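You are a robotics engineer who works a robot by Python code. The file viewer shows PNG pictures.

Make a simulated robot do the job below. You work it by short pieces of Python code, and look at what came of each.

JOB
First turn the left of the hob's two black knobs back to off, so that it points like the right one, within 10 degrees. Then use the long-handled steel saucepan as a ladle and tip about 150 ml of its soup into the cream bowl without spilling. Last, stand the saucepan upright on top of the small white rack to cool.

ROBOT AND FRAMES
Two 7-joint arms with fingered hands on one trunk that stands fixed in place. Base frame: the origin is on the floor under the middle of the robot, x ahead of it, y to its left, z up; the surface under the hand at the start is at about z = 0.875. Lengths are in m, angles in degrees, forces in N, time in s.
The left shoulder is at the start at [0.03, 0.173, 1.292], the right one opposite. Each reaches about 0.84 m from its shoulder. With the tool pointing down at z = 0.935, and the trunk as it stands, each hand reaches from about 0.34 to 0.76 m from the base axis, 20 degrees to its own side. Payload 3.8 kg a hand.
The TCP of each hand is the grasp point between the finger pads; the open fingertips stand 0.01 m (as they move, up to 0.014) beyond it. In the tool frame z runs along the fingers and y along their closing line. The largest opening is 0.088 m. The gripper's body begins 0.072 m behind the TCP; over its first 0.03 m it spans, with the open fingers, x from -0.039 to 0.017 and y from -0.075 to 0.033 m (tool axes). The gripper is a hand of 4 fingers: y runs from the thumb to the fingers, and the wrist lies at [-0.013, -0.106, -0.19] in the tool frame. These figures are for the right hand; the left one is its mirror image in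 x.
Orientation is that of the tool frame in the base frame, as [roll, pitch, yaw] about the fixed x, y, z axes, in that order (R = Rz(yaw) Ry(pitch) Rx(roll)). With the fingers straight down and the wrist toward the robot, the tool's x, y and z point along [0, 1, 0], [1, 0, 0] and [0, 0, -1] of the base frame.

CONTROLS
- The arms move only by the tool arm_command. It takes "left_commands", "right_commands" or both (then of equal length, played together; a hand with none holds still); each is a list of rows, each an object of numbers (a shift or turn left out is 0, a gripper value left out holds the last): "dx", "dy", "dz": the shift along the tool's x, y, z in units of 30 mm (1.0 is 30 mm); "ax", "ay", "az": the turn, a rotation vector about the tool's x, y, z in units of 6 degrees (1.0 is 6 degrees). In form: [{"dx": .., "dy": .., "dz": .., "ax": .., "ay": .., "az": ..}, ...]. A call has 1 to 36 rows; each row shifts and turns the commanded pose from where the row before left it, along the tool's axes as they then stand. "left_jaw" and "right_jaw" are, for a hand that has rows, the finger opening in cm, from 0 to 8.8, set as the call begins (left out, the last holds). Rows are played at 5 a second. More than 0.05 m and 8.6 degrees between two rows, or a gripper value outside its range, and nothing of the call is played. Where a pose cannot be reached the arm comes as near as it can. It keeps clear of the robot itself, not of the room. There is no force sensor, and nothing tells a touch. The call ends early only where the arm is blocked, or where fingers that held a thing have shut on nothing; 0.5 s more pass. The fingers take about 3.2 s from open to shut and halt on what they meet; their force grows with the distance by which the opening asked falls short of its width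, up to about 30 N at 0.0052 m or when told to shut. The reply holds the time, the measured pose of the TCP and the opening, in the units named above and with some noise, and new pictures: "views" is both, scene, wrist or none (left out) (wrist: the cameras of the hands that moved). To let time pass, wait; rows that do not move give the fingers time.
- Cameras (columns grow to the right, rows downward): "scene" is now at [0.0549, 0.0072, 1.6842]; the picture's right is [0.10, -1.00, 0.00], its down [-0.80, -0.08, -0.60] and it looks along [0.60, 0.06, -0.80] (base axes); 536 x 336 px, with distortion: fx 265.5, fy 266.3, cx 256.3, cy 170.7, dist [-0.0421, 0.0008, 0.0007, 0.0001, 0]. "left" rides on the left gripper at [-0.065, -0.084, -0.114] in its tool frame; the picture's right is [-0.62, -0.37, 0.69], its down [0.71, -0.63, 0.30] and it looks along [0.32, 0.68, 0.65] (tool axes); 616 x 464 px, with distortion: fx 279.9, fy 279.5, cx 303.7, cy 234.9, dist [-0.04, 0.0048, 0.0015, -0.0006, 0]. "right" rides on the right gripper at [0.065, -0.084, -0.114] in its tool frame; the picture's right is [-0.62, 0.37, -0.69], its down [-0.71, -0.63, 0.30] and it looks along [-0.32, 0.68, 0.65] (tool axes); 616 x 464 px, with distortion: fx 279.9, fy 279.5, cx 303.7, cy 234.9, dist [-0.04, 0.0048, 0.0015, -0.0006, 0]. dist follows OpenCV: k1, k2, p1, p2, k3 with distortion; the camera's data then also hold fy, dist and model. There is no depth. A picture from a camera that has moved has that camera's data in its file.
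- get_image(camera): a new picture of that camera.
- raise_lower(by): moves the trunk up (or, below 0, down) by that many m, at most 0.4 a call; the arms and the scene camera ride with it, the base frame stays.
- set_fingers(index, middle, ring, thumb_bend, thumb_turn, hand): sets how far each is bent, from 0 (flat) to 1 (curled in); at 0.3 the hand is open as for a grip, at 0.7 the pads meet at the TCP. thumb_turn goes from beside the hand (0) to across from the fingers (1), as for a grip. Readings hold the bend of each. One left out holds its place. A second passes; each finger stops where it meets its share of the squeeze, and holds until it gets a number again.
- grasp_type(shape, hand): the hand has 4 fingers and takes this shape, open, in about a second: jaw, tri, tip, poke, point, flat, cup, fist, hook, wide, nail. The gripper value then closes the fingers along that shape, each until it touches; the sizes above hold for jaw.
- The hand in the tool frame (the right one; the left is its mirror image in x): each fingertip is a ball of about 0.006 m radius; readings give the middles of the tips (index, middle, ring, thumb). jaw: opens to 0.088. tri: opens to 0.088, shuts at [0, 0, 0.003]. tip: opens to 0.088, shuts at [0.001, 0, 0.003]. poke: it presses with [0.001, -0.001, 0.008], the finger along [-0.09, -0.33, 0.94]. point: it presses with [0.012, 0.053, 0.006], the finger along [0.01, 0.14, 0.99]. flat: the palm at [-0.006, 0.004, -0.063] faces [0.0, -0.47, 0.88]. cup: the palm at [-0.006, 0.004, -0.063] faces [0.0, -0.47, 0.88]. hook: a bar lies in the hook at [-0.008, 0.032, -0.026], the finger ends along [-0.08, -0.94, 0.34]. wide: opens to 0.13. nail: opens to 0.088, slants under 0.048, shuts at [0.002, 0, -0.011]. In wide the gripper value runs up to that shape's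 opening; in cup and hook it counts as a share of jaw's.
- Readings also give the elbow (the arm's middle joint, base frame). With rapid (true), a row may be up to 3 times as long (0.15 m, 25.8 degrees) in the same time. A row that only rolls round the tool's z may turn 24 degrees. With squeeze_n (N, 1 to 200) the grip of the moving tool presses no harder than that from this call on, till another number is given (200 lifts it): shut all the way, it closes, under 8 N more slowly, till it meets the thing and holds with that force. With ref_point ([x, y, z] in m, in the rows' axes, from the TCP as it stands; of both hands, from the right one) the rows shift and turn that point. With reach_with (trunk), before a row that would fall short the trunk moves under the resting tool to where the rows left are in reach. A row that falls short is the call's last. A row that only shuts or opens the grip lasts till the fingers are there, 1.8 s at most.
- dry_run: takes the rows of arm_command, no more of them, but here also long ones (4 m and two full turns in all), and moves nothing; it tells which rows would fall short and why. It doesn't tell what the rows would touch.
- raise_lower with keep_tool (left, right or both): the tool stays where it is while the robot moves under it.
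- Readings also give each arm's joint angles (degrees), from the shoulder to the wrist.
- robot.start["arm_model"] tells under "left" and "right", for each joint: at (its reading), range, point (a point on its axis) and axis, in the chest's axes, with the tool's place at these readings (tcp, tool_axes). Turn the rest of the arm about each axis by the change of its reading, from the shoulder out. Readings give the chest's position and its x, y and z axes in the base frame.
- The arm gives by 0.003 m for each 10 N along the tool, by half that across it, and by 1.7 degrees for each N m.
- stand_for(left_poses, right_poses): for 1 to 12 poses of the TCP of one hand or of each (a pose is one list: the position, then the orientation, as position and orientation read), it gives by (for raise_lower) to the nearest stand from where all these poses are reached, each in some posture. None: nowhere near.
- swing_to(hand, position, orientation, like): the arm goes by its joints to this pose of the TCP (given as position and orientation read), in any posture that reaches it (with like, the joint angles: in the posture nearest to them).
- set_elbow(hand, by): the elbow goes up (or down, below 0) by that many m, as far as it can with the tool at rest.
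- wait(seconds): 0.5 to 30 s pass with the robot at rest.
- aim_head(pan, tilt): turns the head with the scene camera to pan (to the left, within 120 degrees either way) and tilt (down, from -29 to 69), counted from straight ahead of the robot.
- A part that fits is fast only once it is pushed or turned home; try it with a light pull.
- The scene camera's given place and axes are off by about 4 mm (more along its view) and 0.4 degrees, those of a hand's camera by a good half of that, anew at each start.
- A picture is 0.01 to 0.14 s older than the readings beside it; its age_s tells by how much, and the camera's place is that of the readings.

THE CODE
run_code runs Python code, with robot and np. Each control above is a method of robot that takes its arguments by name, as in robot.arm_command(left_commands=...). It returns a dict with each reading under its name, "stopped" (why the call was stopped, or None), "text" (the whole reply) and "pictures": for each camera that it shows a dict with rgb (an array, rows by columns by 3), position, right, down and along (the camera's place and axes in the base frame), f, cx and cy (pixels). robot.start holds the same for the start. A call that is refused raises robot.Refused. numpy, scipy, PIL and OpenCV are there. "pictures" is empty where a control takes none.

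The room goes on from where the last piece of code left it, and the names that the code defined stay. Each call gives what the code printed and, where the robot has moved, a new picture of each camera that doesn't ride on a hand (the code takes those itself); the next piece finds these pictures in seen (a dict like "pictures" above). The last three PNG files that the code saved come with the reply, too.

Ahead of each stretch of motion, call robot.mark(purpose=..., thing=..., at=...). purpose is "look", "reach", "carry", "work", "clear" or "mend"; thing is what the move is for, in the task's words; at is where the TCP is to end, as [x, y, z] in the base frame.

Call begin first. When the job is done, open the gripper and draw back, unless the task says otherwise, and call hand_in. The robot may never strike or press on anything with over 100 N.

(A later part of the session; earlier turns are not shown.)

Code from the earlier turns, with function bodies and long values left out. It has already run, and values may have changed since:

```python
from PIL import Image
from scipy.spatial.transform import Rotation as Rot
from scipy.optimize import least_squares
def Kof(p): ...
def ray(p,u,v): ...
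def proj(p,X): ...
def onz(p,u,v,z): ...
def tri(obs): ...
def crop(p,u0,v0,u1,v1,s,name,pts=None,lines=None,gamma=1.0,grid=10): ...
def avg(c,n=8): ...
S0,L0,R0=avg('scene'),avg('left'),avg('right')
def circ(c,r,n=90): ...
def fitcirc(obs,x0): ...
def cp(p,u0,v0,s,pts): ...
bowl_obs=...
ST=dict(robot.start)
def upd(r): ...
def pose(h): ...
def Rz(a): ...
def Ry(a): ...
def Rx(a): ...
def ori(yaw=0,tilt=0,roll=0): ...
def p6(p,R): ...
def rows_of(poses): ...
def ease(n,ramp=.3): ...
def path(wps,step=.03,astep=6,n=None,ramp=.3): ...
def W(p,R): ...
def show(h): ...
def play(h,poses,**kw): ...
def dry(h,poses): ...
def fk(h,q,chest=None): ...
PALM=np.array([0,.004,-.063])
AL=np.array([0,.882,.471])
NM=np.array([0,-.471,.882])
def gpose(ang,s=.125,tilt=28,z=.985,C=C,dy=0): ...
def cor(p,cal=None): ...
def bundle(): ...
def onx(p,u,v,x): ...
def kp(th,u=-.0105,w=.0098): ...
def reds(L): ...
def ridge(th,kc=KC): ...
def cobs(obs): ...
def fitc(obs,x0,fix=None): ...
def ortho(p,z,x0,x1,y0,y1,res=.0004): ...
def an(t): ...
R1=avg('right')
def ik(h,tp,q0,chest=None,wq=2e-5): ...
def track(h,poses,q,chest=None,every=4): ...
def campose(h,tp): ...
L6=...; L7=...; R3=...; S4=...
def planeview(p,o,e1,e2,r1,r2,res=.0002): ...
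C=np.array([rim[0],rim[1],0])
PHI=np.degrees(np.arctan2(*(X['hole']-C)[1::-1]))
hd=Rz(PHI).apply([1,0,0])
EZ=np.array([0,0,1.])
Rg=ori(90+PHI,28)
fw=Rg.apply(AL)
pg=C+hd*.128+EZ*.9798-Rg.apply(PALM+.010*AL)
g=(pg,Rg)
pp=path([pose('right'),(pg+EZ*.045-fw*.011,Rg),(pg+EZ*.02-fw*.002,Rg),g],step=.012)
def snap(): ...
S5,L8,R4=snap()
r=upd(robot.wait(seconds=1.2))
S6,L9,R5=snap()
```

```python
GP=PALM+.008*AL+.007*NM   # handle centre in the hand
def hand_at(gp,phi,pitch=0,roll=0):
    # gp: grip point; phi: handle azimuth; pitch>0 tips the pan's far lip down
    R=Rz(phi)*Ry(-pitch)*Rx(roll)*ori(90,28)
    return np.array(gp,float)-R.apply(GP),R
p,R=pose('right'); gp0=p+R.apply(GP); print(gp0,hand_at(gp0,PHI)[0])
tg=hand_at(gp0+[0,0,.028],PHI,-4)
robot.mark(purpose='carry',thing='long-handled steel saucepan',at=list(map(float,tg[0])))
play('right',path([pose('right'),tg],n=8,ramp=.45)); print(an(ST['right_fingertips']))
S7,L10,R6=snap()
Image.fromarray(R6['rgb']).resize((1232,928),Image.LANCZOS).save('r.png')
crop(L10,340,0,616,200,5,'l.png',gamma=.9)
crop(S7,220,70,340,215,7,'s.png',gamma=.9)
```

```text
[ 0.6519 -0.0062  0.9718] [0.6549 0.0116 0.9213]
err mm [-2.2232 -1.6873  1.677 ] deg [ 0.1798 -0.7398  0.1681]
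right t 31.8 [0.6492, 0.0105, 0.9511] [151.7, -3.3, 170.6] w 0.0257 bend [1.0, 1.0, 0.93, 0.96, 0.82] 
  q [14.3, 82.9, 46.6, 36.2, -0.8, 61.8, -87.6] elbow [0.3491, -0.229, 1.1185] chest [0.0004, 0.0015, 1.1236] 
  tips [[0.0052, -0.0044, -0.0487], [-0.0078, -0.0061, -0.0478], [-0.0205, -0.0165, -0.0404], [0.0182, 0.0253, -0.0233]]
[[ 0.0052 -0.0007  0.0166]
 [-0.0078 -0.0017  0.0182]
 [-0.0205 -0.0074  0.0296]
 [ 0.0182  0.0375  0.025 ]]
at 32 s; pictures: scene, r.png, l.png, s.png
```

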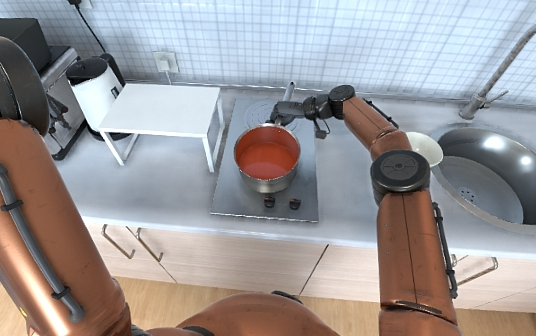

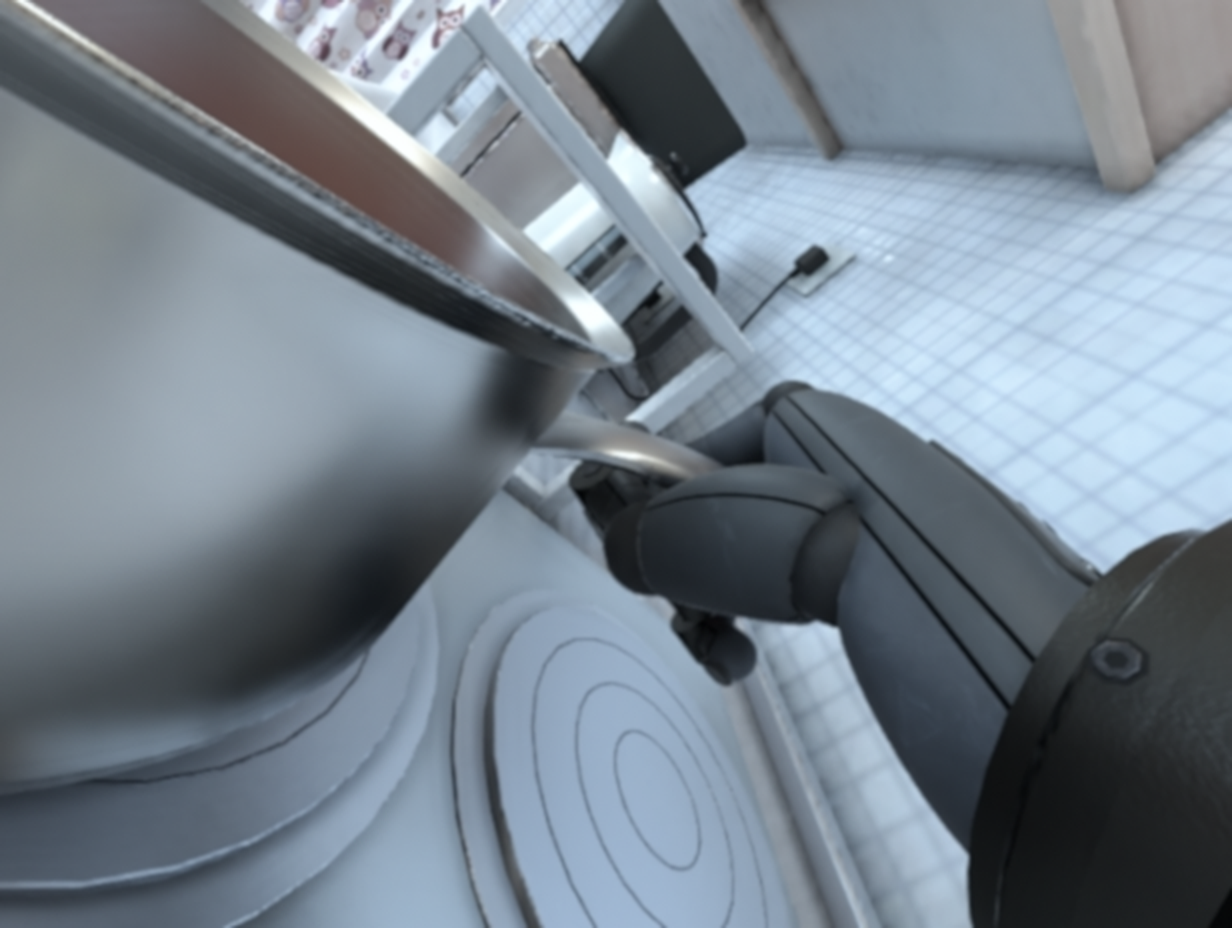

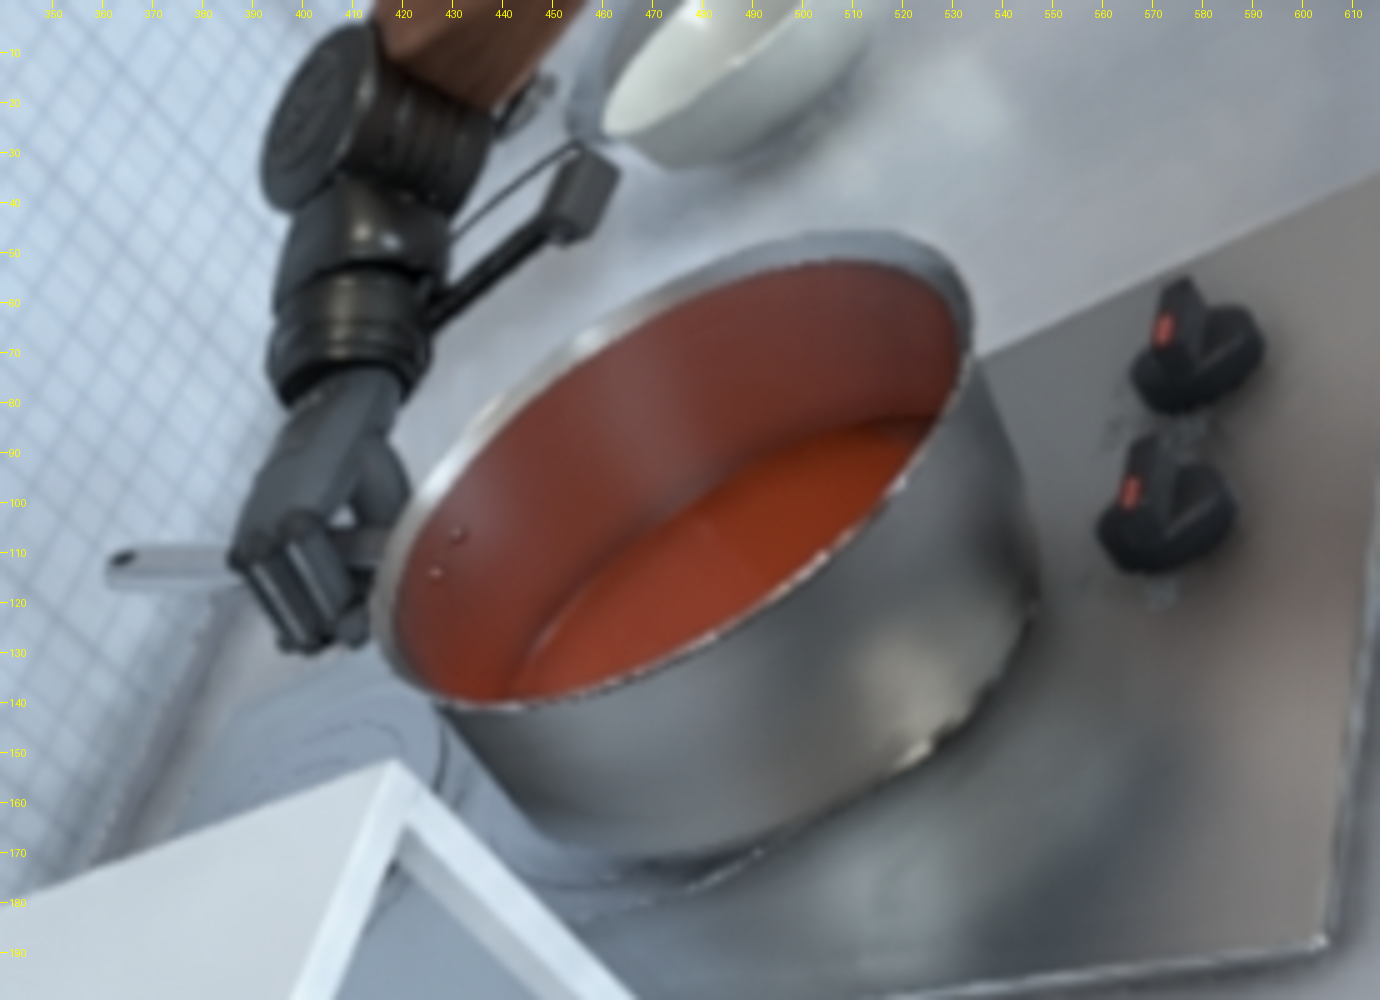

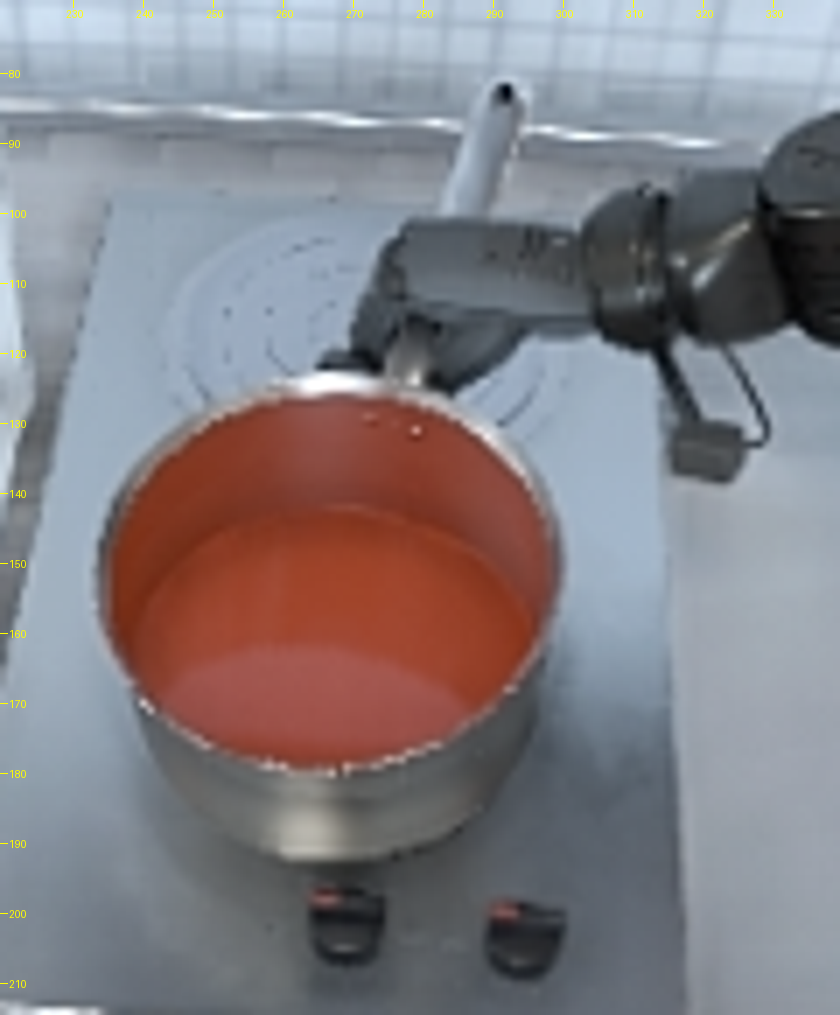

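```python
RR=.0894; HOLE=np.array([.246,0,.0053]); RIV=np.array([[.0835,.009,-.0216],[.0835,-.009,-.0216]])
def pw(T,P): return T[0]+T[1].apply(P)
def raydist(o,d,T,z,r):
    # signed angular distance (px-like) from a ray to a circle of the pan
    P=pw(T,circ([0,0,z],r,720))-o; P/=np.linalg.norm(P,axis=1)[:,None]
    i=min(np.argmax(P@d),719); n=np.cross(P[i-1 if i else 719],P[i+1]); return 275*(n@d)/np.linalg.norm(n)
def Tof(x): return (np.array(x[:3]),Rz(x[3])*Ry(-x[4])*Rx(x[5]))
def xof(T):
    e=T[1].as_euler('ZYX',degrees=True); return np.r_[T[0],e[0],-e[1],e[2]]
def fitpan(rimpts,pts,x0):
    rays=[(ray(p,u,v),.4 if p['cam']=='right' else 1) for p,u,v in cobs(rimpts)]; pts=[(cor(p),u,v,P) for p,u,v,P in pts]
    def res(x):
        T=Tof(x); r=[w*raydist(o,d,T,0,RR) for (o,d),w in rays]
        for p,u,v,P in pts: r+=list(proj(p,pw(T,P))[0]-[u,v])
        return r+[(x[3]-x0[3])*.02]
    s=least_squares(res,x0,x_scale=[.001]*3+[.5]*3); print('pan',s.x,'rms',np.std(s.fun).round(2)); return Tof(s.x)
def rel(T,H=None):
    p,R=H or pose('right'); return (R.inv().apply(T[0]-p),R.inv()*T[1])
def relshow(Tr):
    R0h=ori(90,28); print('in hand',xof((R0h.apply(Tr[0]-GP),R0h*Tr[1])))
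rp=cp(S7,220,70,7,[(340,372),(200,410),(120,490),(97,580),(125,680),(210,752),(335,775),(450,745),(530,670),(565,570),(540,480),(470,410)])+\
 cp(L10,340,0,5,[(850,229),(940,255),(974,330),(950,410),(880,510),(780,598),(650,672),(500,712),(400,680),(369,610),(400,510),(480,412),(590,322),(720,255)])+\
 cp(R6,0,0,2,[(240,3),(350,85),(460,175),(560,268),(625,335),(550,330),(450,272),(300,180),(150,85),(30,10)])
hp=[c+(HOLE,) for c in cp(S7,220,70,7,[(504,93)])+cp(L10,340,0,5,[(123,557)])]
T=fitpan(rp,hp,[.52,.02,.99,-12,8,0]); Tr=rel(T); relshow(Tr)
print('lowest',pw(T,circ([0,0,-.092],.078))[:,2].min())
print(an(pw(Tr,[[s,0,-.0106] for s in (.11,.125,.14,.16)])))
```

```text
pan [  0.5236   0.0222   0.9901 -14.2715   9.5426  -2.2607] rms 0.48
in hand [-0.1279  0.0093 -0.0188 -4.8591 12.8561 -2.2801]
lowest 0.8861546469938244
[[ 0.0187  0.0076  0.0116]
 [ 0.0041  0.0063  0.0083]
 [-0.0105  0.0051  0.0049]
 [-0.0299  0.0034  0.0005]]
at 32 s; pictures: none, as the robot has not moved
```

```python
tg=hand_at(gp0+[-.003,-.004,.06],PHI,-16)
robot.mark(purpose='carry',thing='long-handled steel saucepan',at=list(map(float,tg[0])))
play('right',path([pose('right'),tg],n=9,ramp=.45)); print(an(ST['right_fingertips']))
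S8,L11,R7=snap()
Image.fromarray(R7['rgb']).resize((1232,928),Image.LANCZOS).save('r.png')
crop(L11,340,0,616,200,5,'l.png',gamma=.9)
crop(S8,220,60,340,215,7,'s.png',gamma=.9)
```

```text
err mm [ 3.9266  1.0815 -3.2559] deg [-0.6874 -0.5927 -0.051 ]
right t 34.1 [0.6421, 0.011, 0.98] [152.6, -15.3, 170.2] w 0.0257 bend [1.0, 1.0, 0.94, 0.96, 0.82] 
  q [5.7, 87.8, 44.7, 13.7, 0.7, 79.6, -74.7] elbow [0.3518, -0.1779, 1.1098] chest [0.0018, -0.001, 1.1234] 
  tips [[0.0037, -0.0042, -0.0475], [-0.0078, -0.0061, -0.0478], [-0.0202, -0.0162, -0.0426], [0.0174, 0.0252, -0.0231]]
[[ 0.0037  0.0001  0.0175]
 [-0.0078 -0.0017  0.0182]
 [-0.0202 -0.0082  0.0275]
 [ 0.0174  0.0375  0.0252]]
at 34 s; pictures: scene, r.png, l.png, s.png
```

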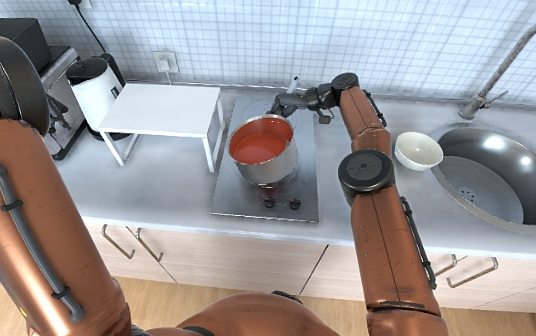

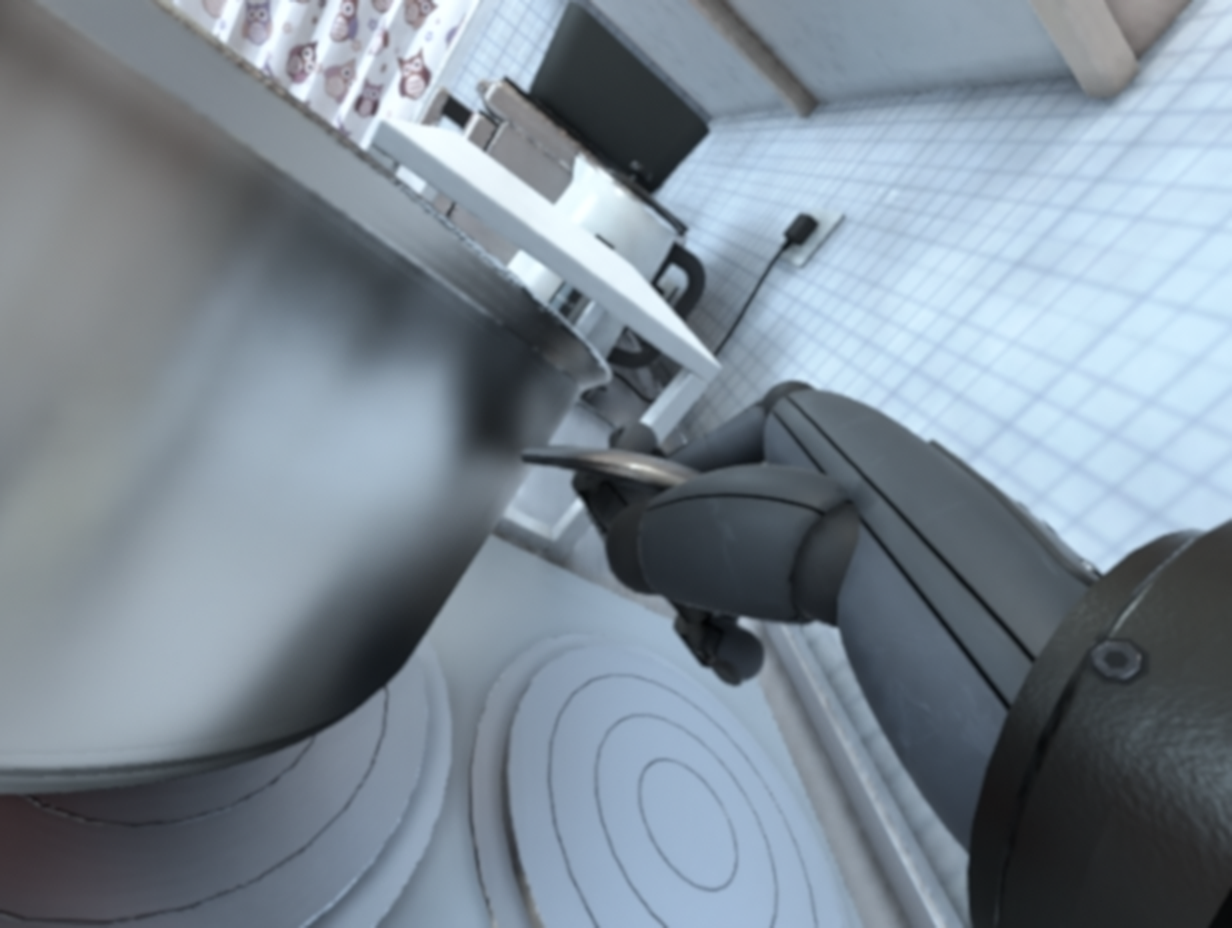

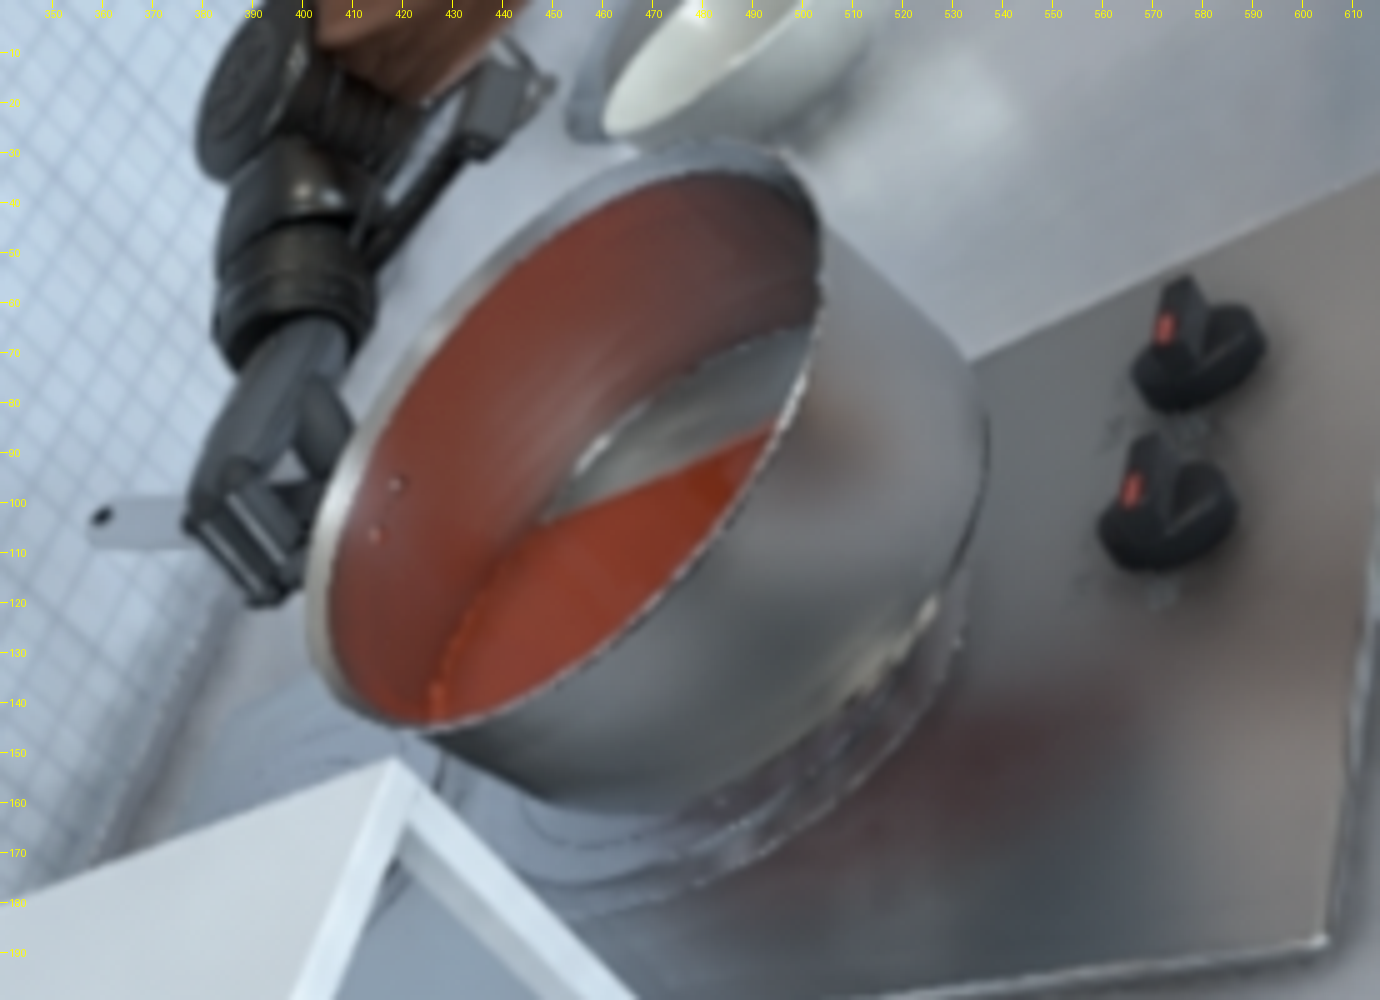

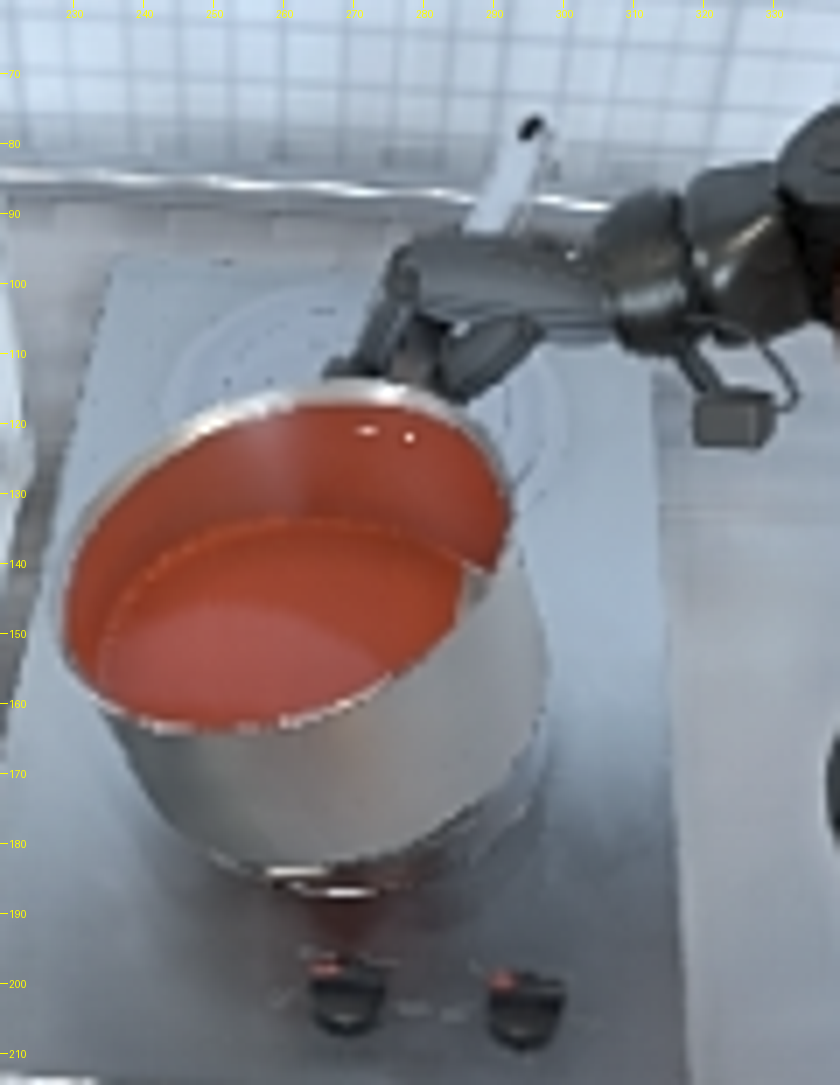

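```python
rp=cp(S8,220,60,7,[(350,379),(230,405),(130,472),(75,550),(58,620),(95,700),(200,731),(320,714),(420,660),(490,580),(514,500),(485,430),(420,389)])+\
 cp(L11,340,0,5,[(720,139),(795,160),(824,240),(815,350),(770,460),(690,570),(590,660),(430,731),(340,700),(305,610),(325,490),(400,350),(510,230),(620,162)])+\
 cp(R7,0,0,2,[(170,5),(300,110),(400,180),(500,265),(570,323),(605,365)])
hp=[c+(HOLE,) for c in cp(S8,220,60,7,[(531,128)])+cp(L11,340,0,5,[(101,517)])]
T=fitpan(rp,hp,[.52,.04,1.02,-16,2,-20]); Tr=rel(T); relshow(Tr)
print('lowest',pw(T,circ([0,0,-.092],.078))[:,2].min())
print(an(pw(Tr,[[s,0,-.0106] for s in (.11,.125,.14,.16)])))
print(an(Rot.inv(ori(90,28)).apply([0,0,0])+GP))
```

```text
pan [  0.5323   0.0417   1.0238 -21.708    5.7408 -17.8285] rms 0.5
in hand [ -0.1209   0.0295  -0.0381 -12.8979  20.5616 -13.8666]
lowest 0.9116097983157456
[[ 0.0176  0.0113  0.0161]
 [ 0.0039  0.0081  0.0108]
 [-0.0098  0.005   0.0056]
 [-0.0281  0.0008 -0.0015]]
[[0.    0.008 0.007]]
at 34 s; pictures: none, as the robot has not moved
```

```python
crop(L6,440,30,540,120,10,'l.png',gamma=1.3)
crop(L8,450,0,530,45,14,'r.png',gamma=1.3)
crop(S8,385,122,455,180,15,'s.png',gamma=1.3)
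print(proj(cor(L6),[.63,-.435,.925]))
```

```text
[[520.7136  56.0528]]
at 34 s; pictures: l.png, r.png, s.png
```

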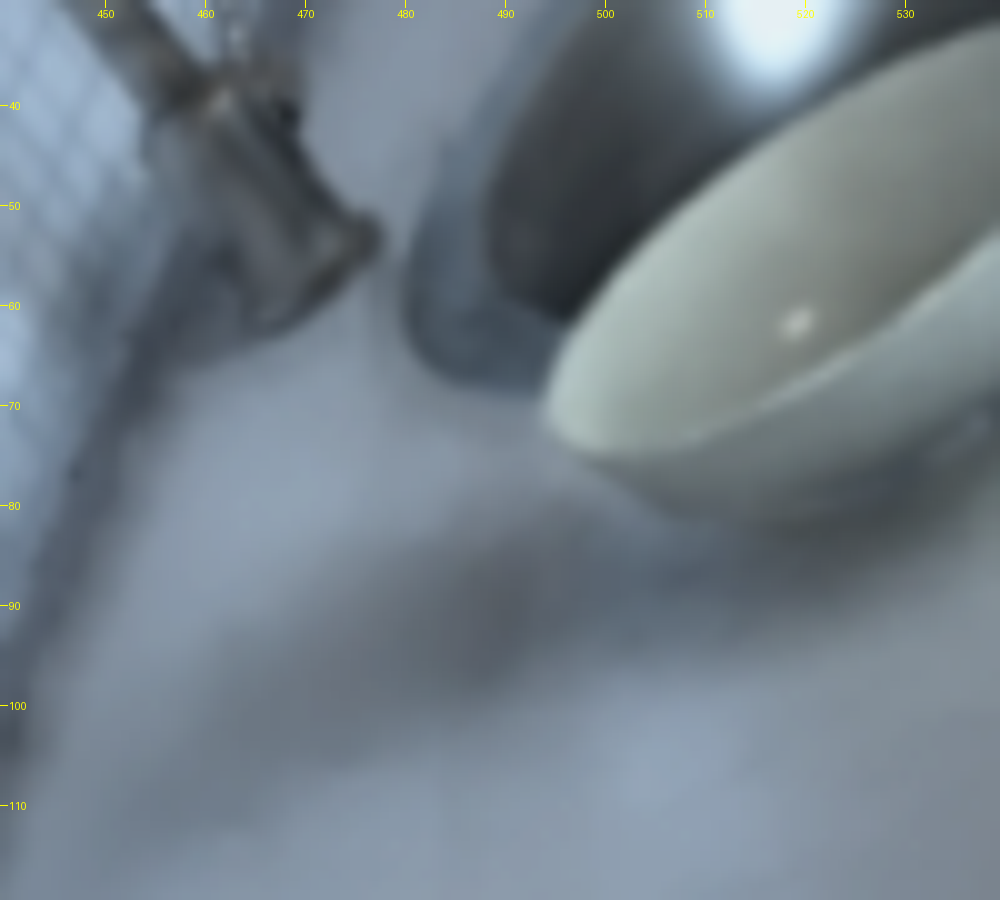

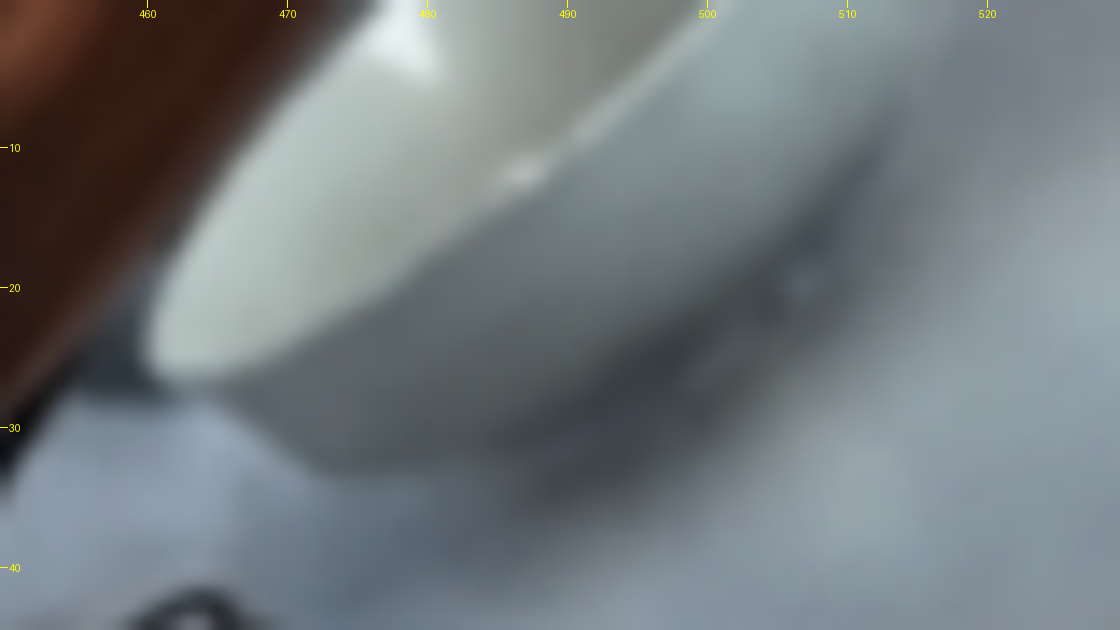

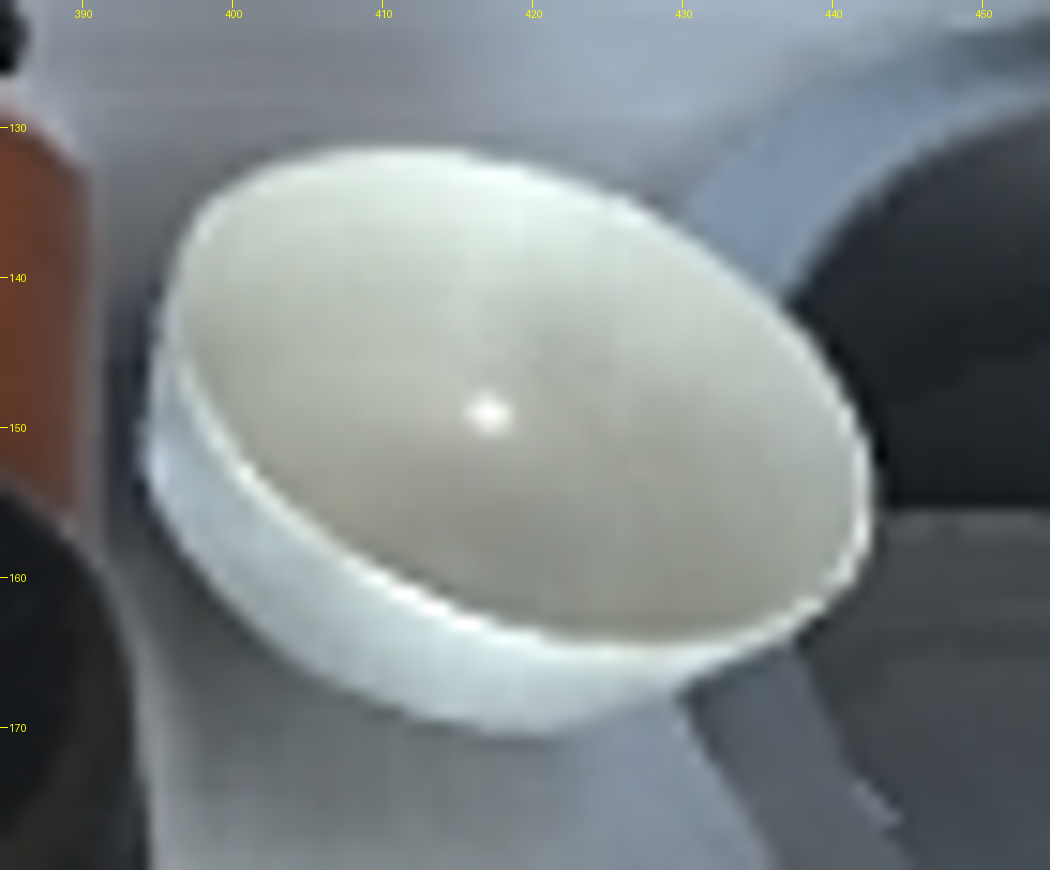

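```python
b2=cp(L6,440,30,10,[(995,22),(860,82),(750,152),(650,232),(575,320),(545,405),(590,455),(660,455),(760,415),(870,340),(995,238)])+\
 cp(L8,450,0,14,[(378,2),(290,95),(200,215),(143,340),(165,378),(240,380),(350,325),(460,240),(590,135),(715,15)])+\
 cp(S8,385,122,15,[(400,146),(280,165),(195,220),(166,310),(185,410),(240,490),(330,560),(450,628),(580,660),(700,662),(800,628),(860,570),(876,490),(845,390),(770,298),(680,225),(540,168)])+\
 cp(R1,200,130,4,[(255,651),(180,695),(148,790),(170,870),(255,923),(330,880),(361,790),(335,700)])
B,sd=fitc(bowl_obs+b2,[.63,-.43,.93,.069]); print(B,sd)
sil={'S8':cp(S8,385,122,15,[(153,370),(143,450),(165,525),(220,600),(300,670),(400,715),(520,738),(600,725),(680,692)]),
'L8':cp(L8,450,0,14,[(240,420),(310,470),(400,470),(520,430),(620,350),(720,280),(820,195),(890,110)]),
'S0':cp(S0,365,155,14,[(141,380),(160,470),(220,555),(310,612),(420,637),(520,625)]),
'R1':cp(R1,200,130,4,[(150,725),(130,790),(145,855),(185,900)])}
for k,o_ in sil.items():
    out=[]
    for z in np.arange(.92,.869,-.01):
        out.append(min(np.linalg.norm(onz(p,u,v,z)[:2]-B[:2]) for p,u,v in cobs(o_)))
    print(k,np.array(out))
print('counter',tri(cobs([(L7,420,409.5),(S0,141.5,194.3),(S4,123.5,165)])))
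print('plate',fitc(cp(R4,0,0,2,[(5,777),(150,787),(250,778),(330,752),(395,708)])+cp(R6,0,0,2,[(5,887),(150,878),(280,835),(370,770),(412,700)])+cp(R3,0,0,2,[(5,757),(130,768),(240,738),(320,680),(352,620)]),[.53,.016,.888,.09]))
print('far plate',tri(cobs([(L0,482,174.5),(R3,272.5,377),(R4,346,380.5),(R6,327.5,397),(R7,343,409)])))
# soup edge on the pan floor while rolled
def onplane(p,u,v,T,z):
    o,d=ray(p,u,v); o=T[1].inv().apply(o-T[0]); d=T[1].inv().apply(d); return o+d*(z-o[2])/d[2]
for zf in (-.084,-.087,-.09):
    P_=np.array([onplane(p,u,v,T,zf) for p,u,v in cobs(cp(L11,340,0,5,[(545,521),(660,472),(775,425)])+cp(S8,220,60,7,[(462,570),(457,615)]))]); print(zf,pw(T,P_)[:,2])
```

```text
[ 0.6242 -0.43    0.9346  0.0691] 0.37261940260660187
S8 [0.0639 0.0607 0.058  0.0488 0.0389 0.0282]
L8 [0.0633 0.0639 0.058  0.0388 0.0158 0.0118]
S0 [0.0659 0.0613 0.0578 0.0516 0.0435 0.0356]
R1 [0.0673 0.063  0.0586 0.0538 0.048  0.0422]
counter (array([0.5285, 0.4688, 0.8623]), [0.0008, 0.0012, 0.0005])
plate (array([0.5654, 0.0239, 0.8811, 0.0839]), np.float64(2.256503960345841))
far plate (array([0.7652, 0.0154, 0.8892]), [0.0015, 0.0018, 0.0008, 0.0008, 0.001])
-0.084 [0.9569 0.9566 0.9561 0.9578 0.958 ]
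-0.087 [0.9549 0.9546 0.9541 0.9547 0.9549]
-0.09 [0.9528 0.9525 0.952  0.9515 0.9517]
at 34 s; pictures: none, as the robot has not moved
```

```python
ZF=-.0875
def cavity(Rw=.0825,fil=.012):
    g=np.arange(-.0895,.09,.001); Xg,Yg=np.meshgrid(g,g); r=np.hypot(Xg,Yg); m=r<.0888
    Xg,Yg,r=Xg[m],Yg[m],r[m]
    zb=np.where(r<Rw-fil,ZF,np.where(r<Rw,ZF+fil-np.sqrt(np.clip(fil**2-(r-Rw+fil)**2,0,None)),-.0075*(.0888-r)/(.0888-Rw)))
    return Xg,Yg,zb
CAV=cavity()
def vol(T,zl,cav=CAV):
    Xg,Yg,zb=cav; n=T[1].inv().apply([0,0,1]); zt=(zl-T[0][2]-n[0]*Xg-n[1]*Yg)/n[2]
    return np.clip(np.minimum(zt,0)-zb,0,None).sum()
print('rolled',vol(T,.9543),'level',vol(Tof([0,0,.9813,0,0,0]),.908))
def vmax(th,head=0):
    Tt=Tof([0,0,0,0,th,0]); return vol(Tt,pw(Tt,[-.0888,0,0])[2]+head)
for th in range(46,76,2): print(th,round(vmax(th)),round(vmax(th,.002)),end=' | ')
print()
def hand_for(Tw,Tr_=None):
    Tr_=Tr_ or Tr; R=Tw[1]*Tr_[1].inv(); return (Tw[0]-R.apply(Tr_[0]),R)
def pan_lip(lip,phi,th,roll=0):
    R=Rz(phi)*Ry(-th)*Rx(roll); return (np.array(lip,float)-R.apply([-RR,0,0]),R)
PHP=-118
e=Rz(PHP).apply([1,0,0]); Bc=np.array([B[0],B[1],0])
def clearance(Tw):
    # distance of the bowl's rim from the pan's outer body
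    P_=Tw[1].inv().apply(circ(B[:3],B[3])-Tw[0]); r=np.hypot(P_[:,0],P_[:,1]); 
    dr=r-.085; dz=np.maximum(-.0925-P_[:,2],P_[:,2]); d=np.where((dr>0)&(dz>0),np.hypot(dr,dz),np.maximum(dr,dz))
    return round(d.min(),4),round(pw(Tw,circ([0,0,-.0925],.084))[:,2].min(),4)
for th,zl,off in ((20,1.06,.03),(35,1.035,.025),(45,1.015,.02),(52,1.0,.02),(60,.99,.02),(66,.985,.02)):
    Tw=pan_lip(Bc+e*off+EZ*zl,PHP,th); print(th,clearance(Tw),pw(Tw,HOLE),hand_for(Tw)[0])
wps=[T,Tof([.535,-.03,1.06,-36,0,-3]),Tof([.55,-.22,1.08,-68,0,0]),Tof([.565,-.42,1.085,-102,4,0]),pan_lip(Bc+e*.025+EZ*1.06,PHP,15)]
pp=[hand_for(t) for t in path(wps,n=34)]
pp2=[hand_for(t) for t in path([wps[-1],pan_lip(Bc+e*.02+EZ*1.015,PHP,45),pan_lip(Bc+e*.02+EZ*.985,PHP,66)],n=8)]
q=track('right',pp+pp2[1:],np.array(ST['right_joint angles'])+[0,0,0,8,0,0,0])
dry('right',pp[::2]+pp2[1:])
```

```text
rolled 315.5925108061835 level 287.98567204743466
46 333 363 | 48 298 326 | 50 266 292 | 52 236 261 | 54 209 232 | 56 184 206 | 58 161 181 | 60 139 158 | 62 120 137 | 64 101 118 | 66 85 100 | 68 70 84 | 70 56 69 | 72 43 55 | 74 32 42 | 
20 (np.float64(0.0401), np.float64(0.9749)) [ 0.463  -0.7331  1.1797] [ 0.5401 -0.6485  1.082 ]
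35 (np.float64(0.03), np.float64(0.9623)) [ 0.4849 -0.6919  1.2317] [ 0.5483 -0.633   1.1087]
45 (np.float64(0.0266), np.float64(0.9534)) [ 0.5053 -0.6537  1.2559] [ 0.558  -0.6147  1.1205]
52 (np.float64(0.0258), np.float64(0.9473)) [ 0.5199 -0.6262  1.2676] [ 0.5647 -0.6022  1.126 ]
60 (np.float64(0.0279), np.float64(0.9484)) [ 0.5383 -0.5916  1.2831] [ 0.5736 -0.5853  1.137 ]
66 (np.float64(0.0305), np.float64(0.9523)) [ 0.5531 -0.5638  1.2936] [ 0.5812 -0.5711  1.146 ]
0 [  7.  87.  45.  18.   1.  77. -75.] 0.0 elbow [ 0.355 -0.186  1.113] wrist [ 0.654 -0.175  1.092]
4 [ 14.  81.  46.  33.   2.  69. -76.] 0.0 elbow [ 0.351 -0.233  1.128] wrist [ 0.645 -0.193  1.09 ]
8 [ 30.  76.  54.  53.   9.  57. -81.] 0.0 elbow [ 0.321 -0.32   1.132] wrist [ 0.61  -0.262  1.075]
12 [ 48.  70.  60.  69.  14.  45. -85.] 0.0 elbow [ 0.259 -0.405  1.141] wrist [ 0.548 -0.359  1.075]
16 [ 64.  66.  65.  76.  18.  37. -89.] 0.0 elbow [ 0.192 -0.456  1.145] wrist [ 0.484 -0.452  1.079]
20 [ 76.  64.  70.  79.  21.  30. -91.] 0.0 elbow [ 0.134 -0.481  1.152] wrist [ 0.424 -0.521  1.088]
24 [ 85.  63.  74.  79.  23.  21. -93.] 0.0 elbow [ 0.09  -0.492  1.154] wrist [ 0.374 -0.571  1.096]
28 [ 88.  60.  74.  75.  22.  13. -94.] 0.0 elbow [ 0.073 -0.492  1.173] wrist [ 0.345 -0.606  1.12 ]
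32 [ 89.  58.  73.  73.  22.  10. -94.] 0.0 elbow [ 0.072 -0.491  1.183] wrist [ 0.337 -0.621  1.133]
36 [ 87.  52.  70.  75.  20.   7. -95.] 0.0 elbow [ 0.077 -0.483  1.213] wrist [ 0.344 -0.608  1.16 ]
40 [ 62.  28.  37.  84.  23.  -6. -99.] 0.0 elbow [ 0.131 -0.404  1.33 ] wrist [ 0.397 -0.508  1.24 ]
42 [  48.   24.   22.   86.   29.   -9. -106.] 0.0 elbow [ 0.15  -0.376  1.348] wrist [ 0.414 -0.476  1.248]
every row is in reach
right fingertips at the last pose, as now bent (base frame): [[0.562, -0.539, 1.171], [0.561, -0.548, 1.179], [0.553, -0.562, 1.182], [0.599, -0.539, 1.153]]
at 34 s; pictures: scene
```

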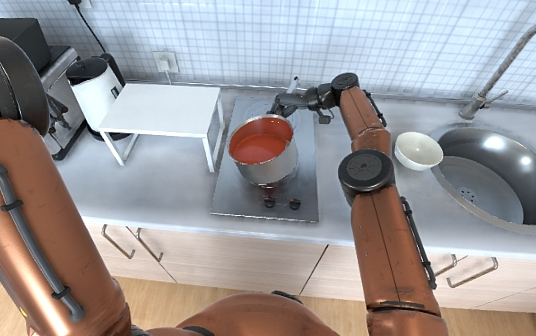

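```python
Tg=Tof([.54,-.07,1.06,-44,0,0])
pp=[hand_for(t) for t in path([T,Tg],n=12,ramp=.45)]
robot.mark(purpose='carry',thing='long-handled steel saucepan',at=list(map(float,pp[-1][0])))
play('right',pp); print(an(ST['right_fingertips']))
S9,L12,R8=snap()
def cur():
    p,R=pose('right'); return (p+R.apply(Tr[0]),R*Tr[1])
def overlay(p,Tw):
    c=cor(p); P_=pw(Tw,np.r_[circ([0,0,0],RR,72 if p['cam']=='right' else 24),[HOLE],RIV]); d=P_-c['position']
    P_=P_[d@c['along']>.55*np.linalg.norm(d,axis=1)]
    return proj(c,P_) if len(P_) else []
crop(R8,0,0,420,400,3,'r.png',pts=overlay(R8,cur()),grid=20)
crop(L12,320,0,616,200,4,'l.png',gamma=.9,pts=overlay(L12,cur()))
crop(S9,220,60,390,215,7,'s.png',gamma=.9,pts=overlay(S9,cur()))
```

```text
err mm [-0.9227 -1.3353  1.9553] deg [0.3402 1.176  0.1367]
right t 37.4 [0.6367, -0.1263, 1.0134] [133.4, -17.4, 154.2] w 0.0256 bend [1.0, 1.0, 0.94, 1.0, 0.82] 
  q [42.9, 73.5, 58.7, 63.7, 13.8, 48.9, -85.6] elbow [0.2789, -0.3782, 1.1271] chest [0.0015, -0.0005, 1.1226] 
  tips [[0.0037, -0.0042, -0.0475], [-0.0078, -0.0061, -0.0478], [-0.0202, -0.0162, -0.0426], [0.0171, 0.0261, -0.0249]]
[[ 0.0037  0.0001  0.0175]
 [-0.0078 -0.0017  0.0182]
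 [-0.0202 -0.0082  0.0275]
 [ 0.0171  0.0374  0.0232]]
at 37 s; pictures: scene, r.png, l.png, s.png
```

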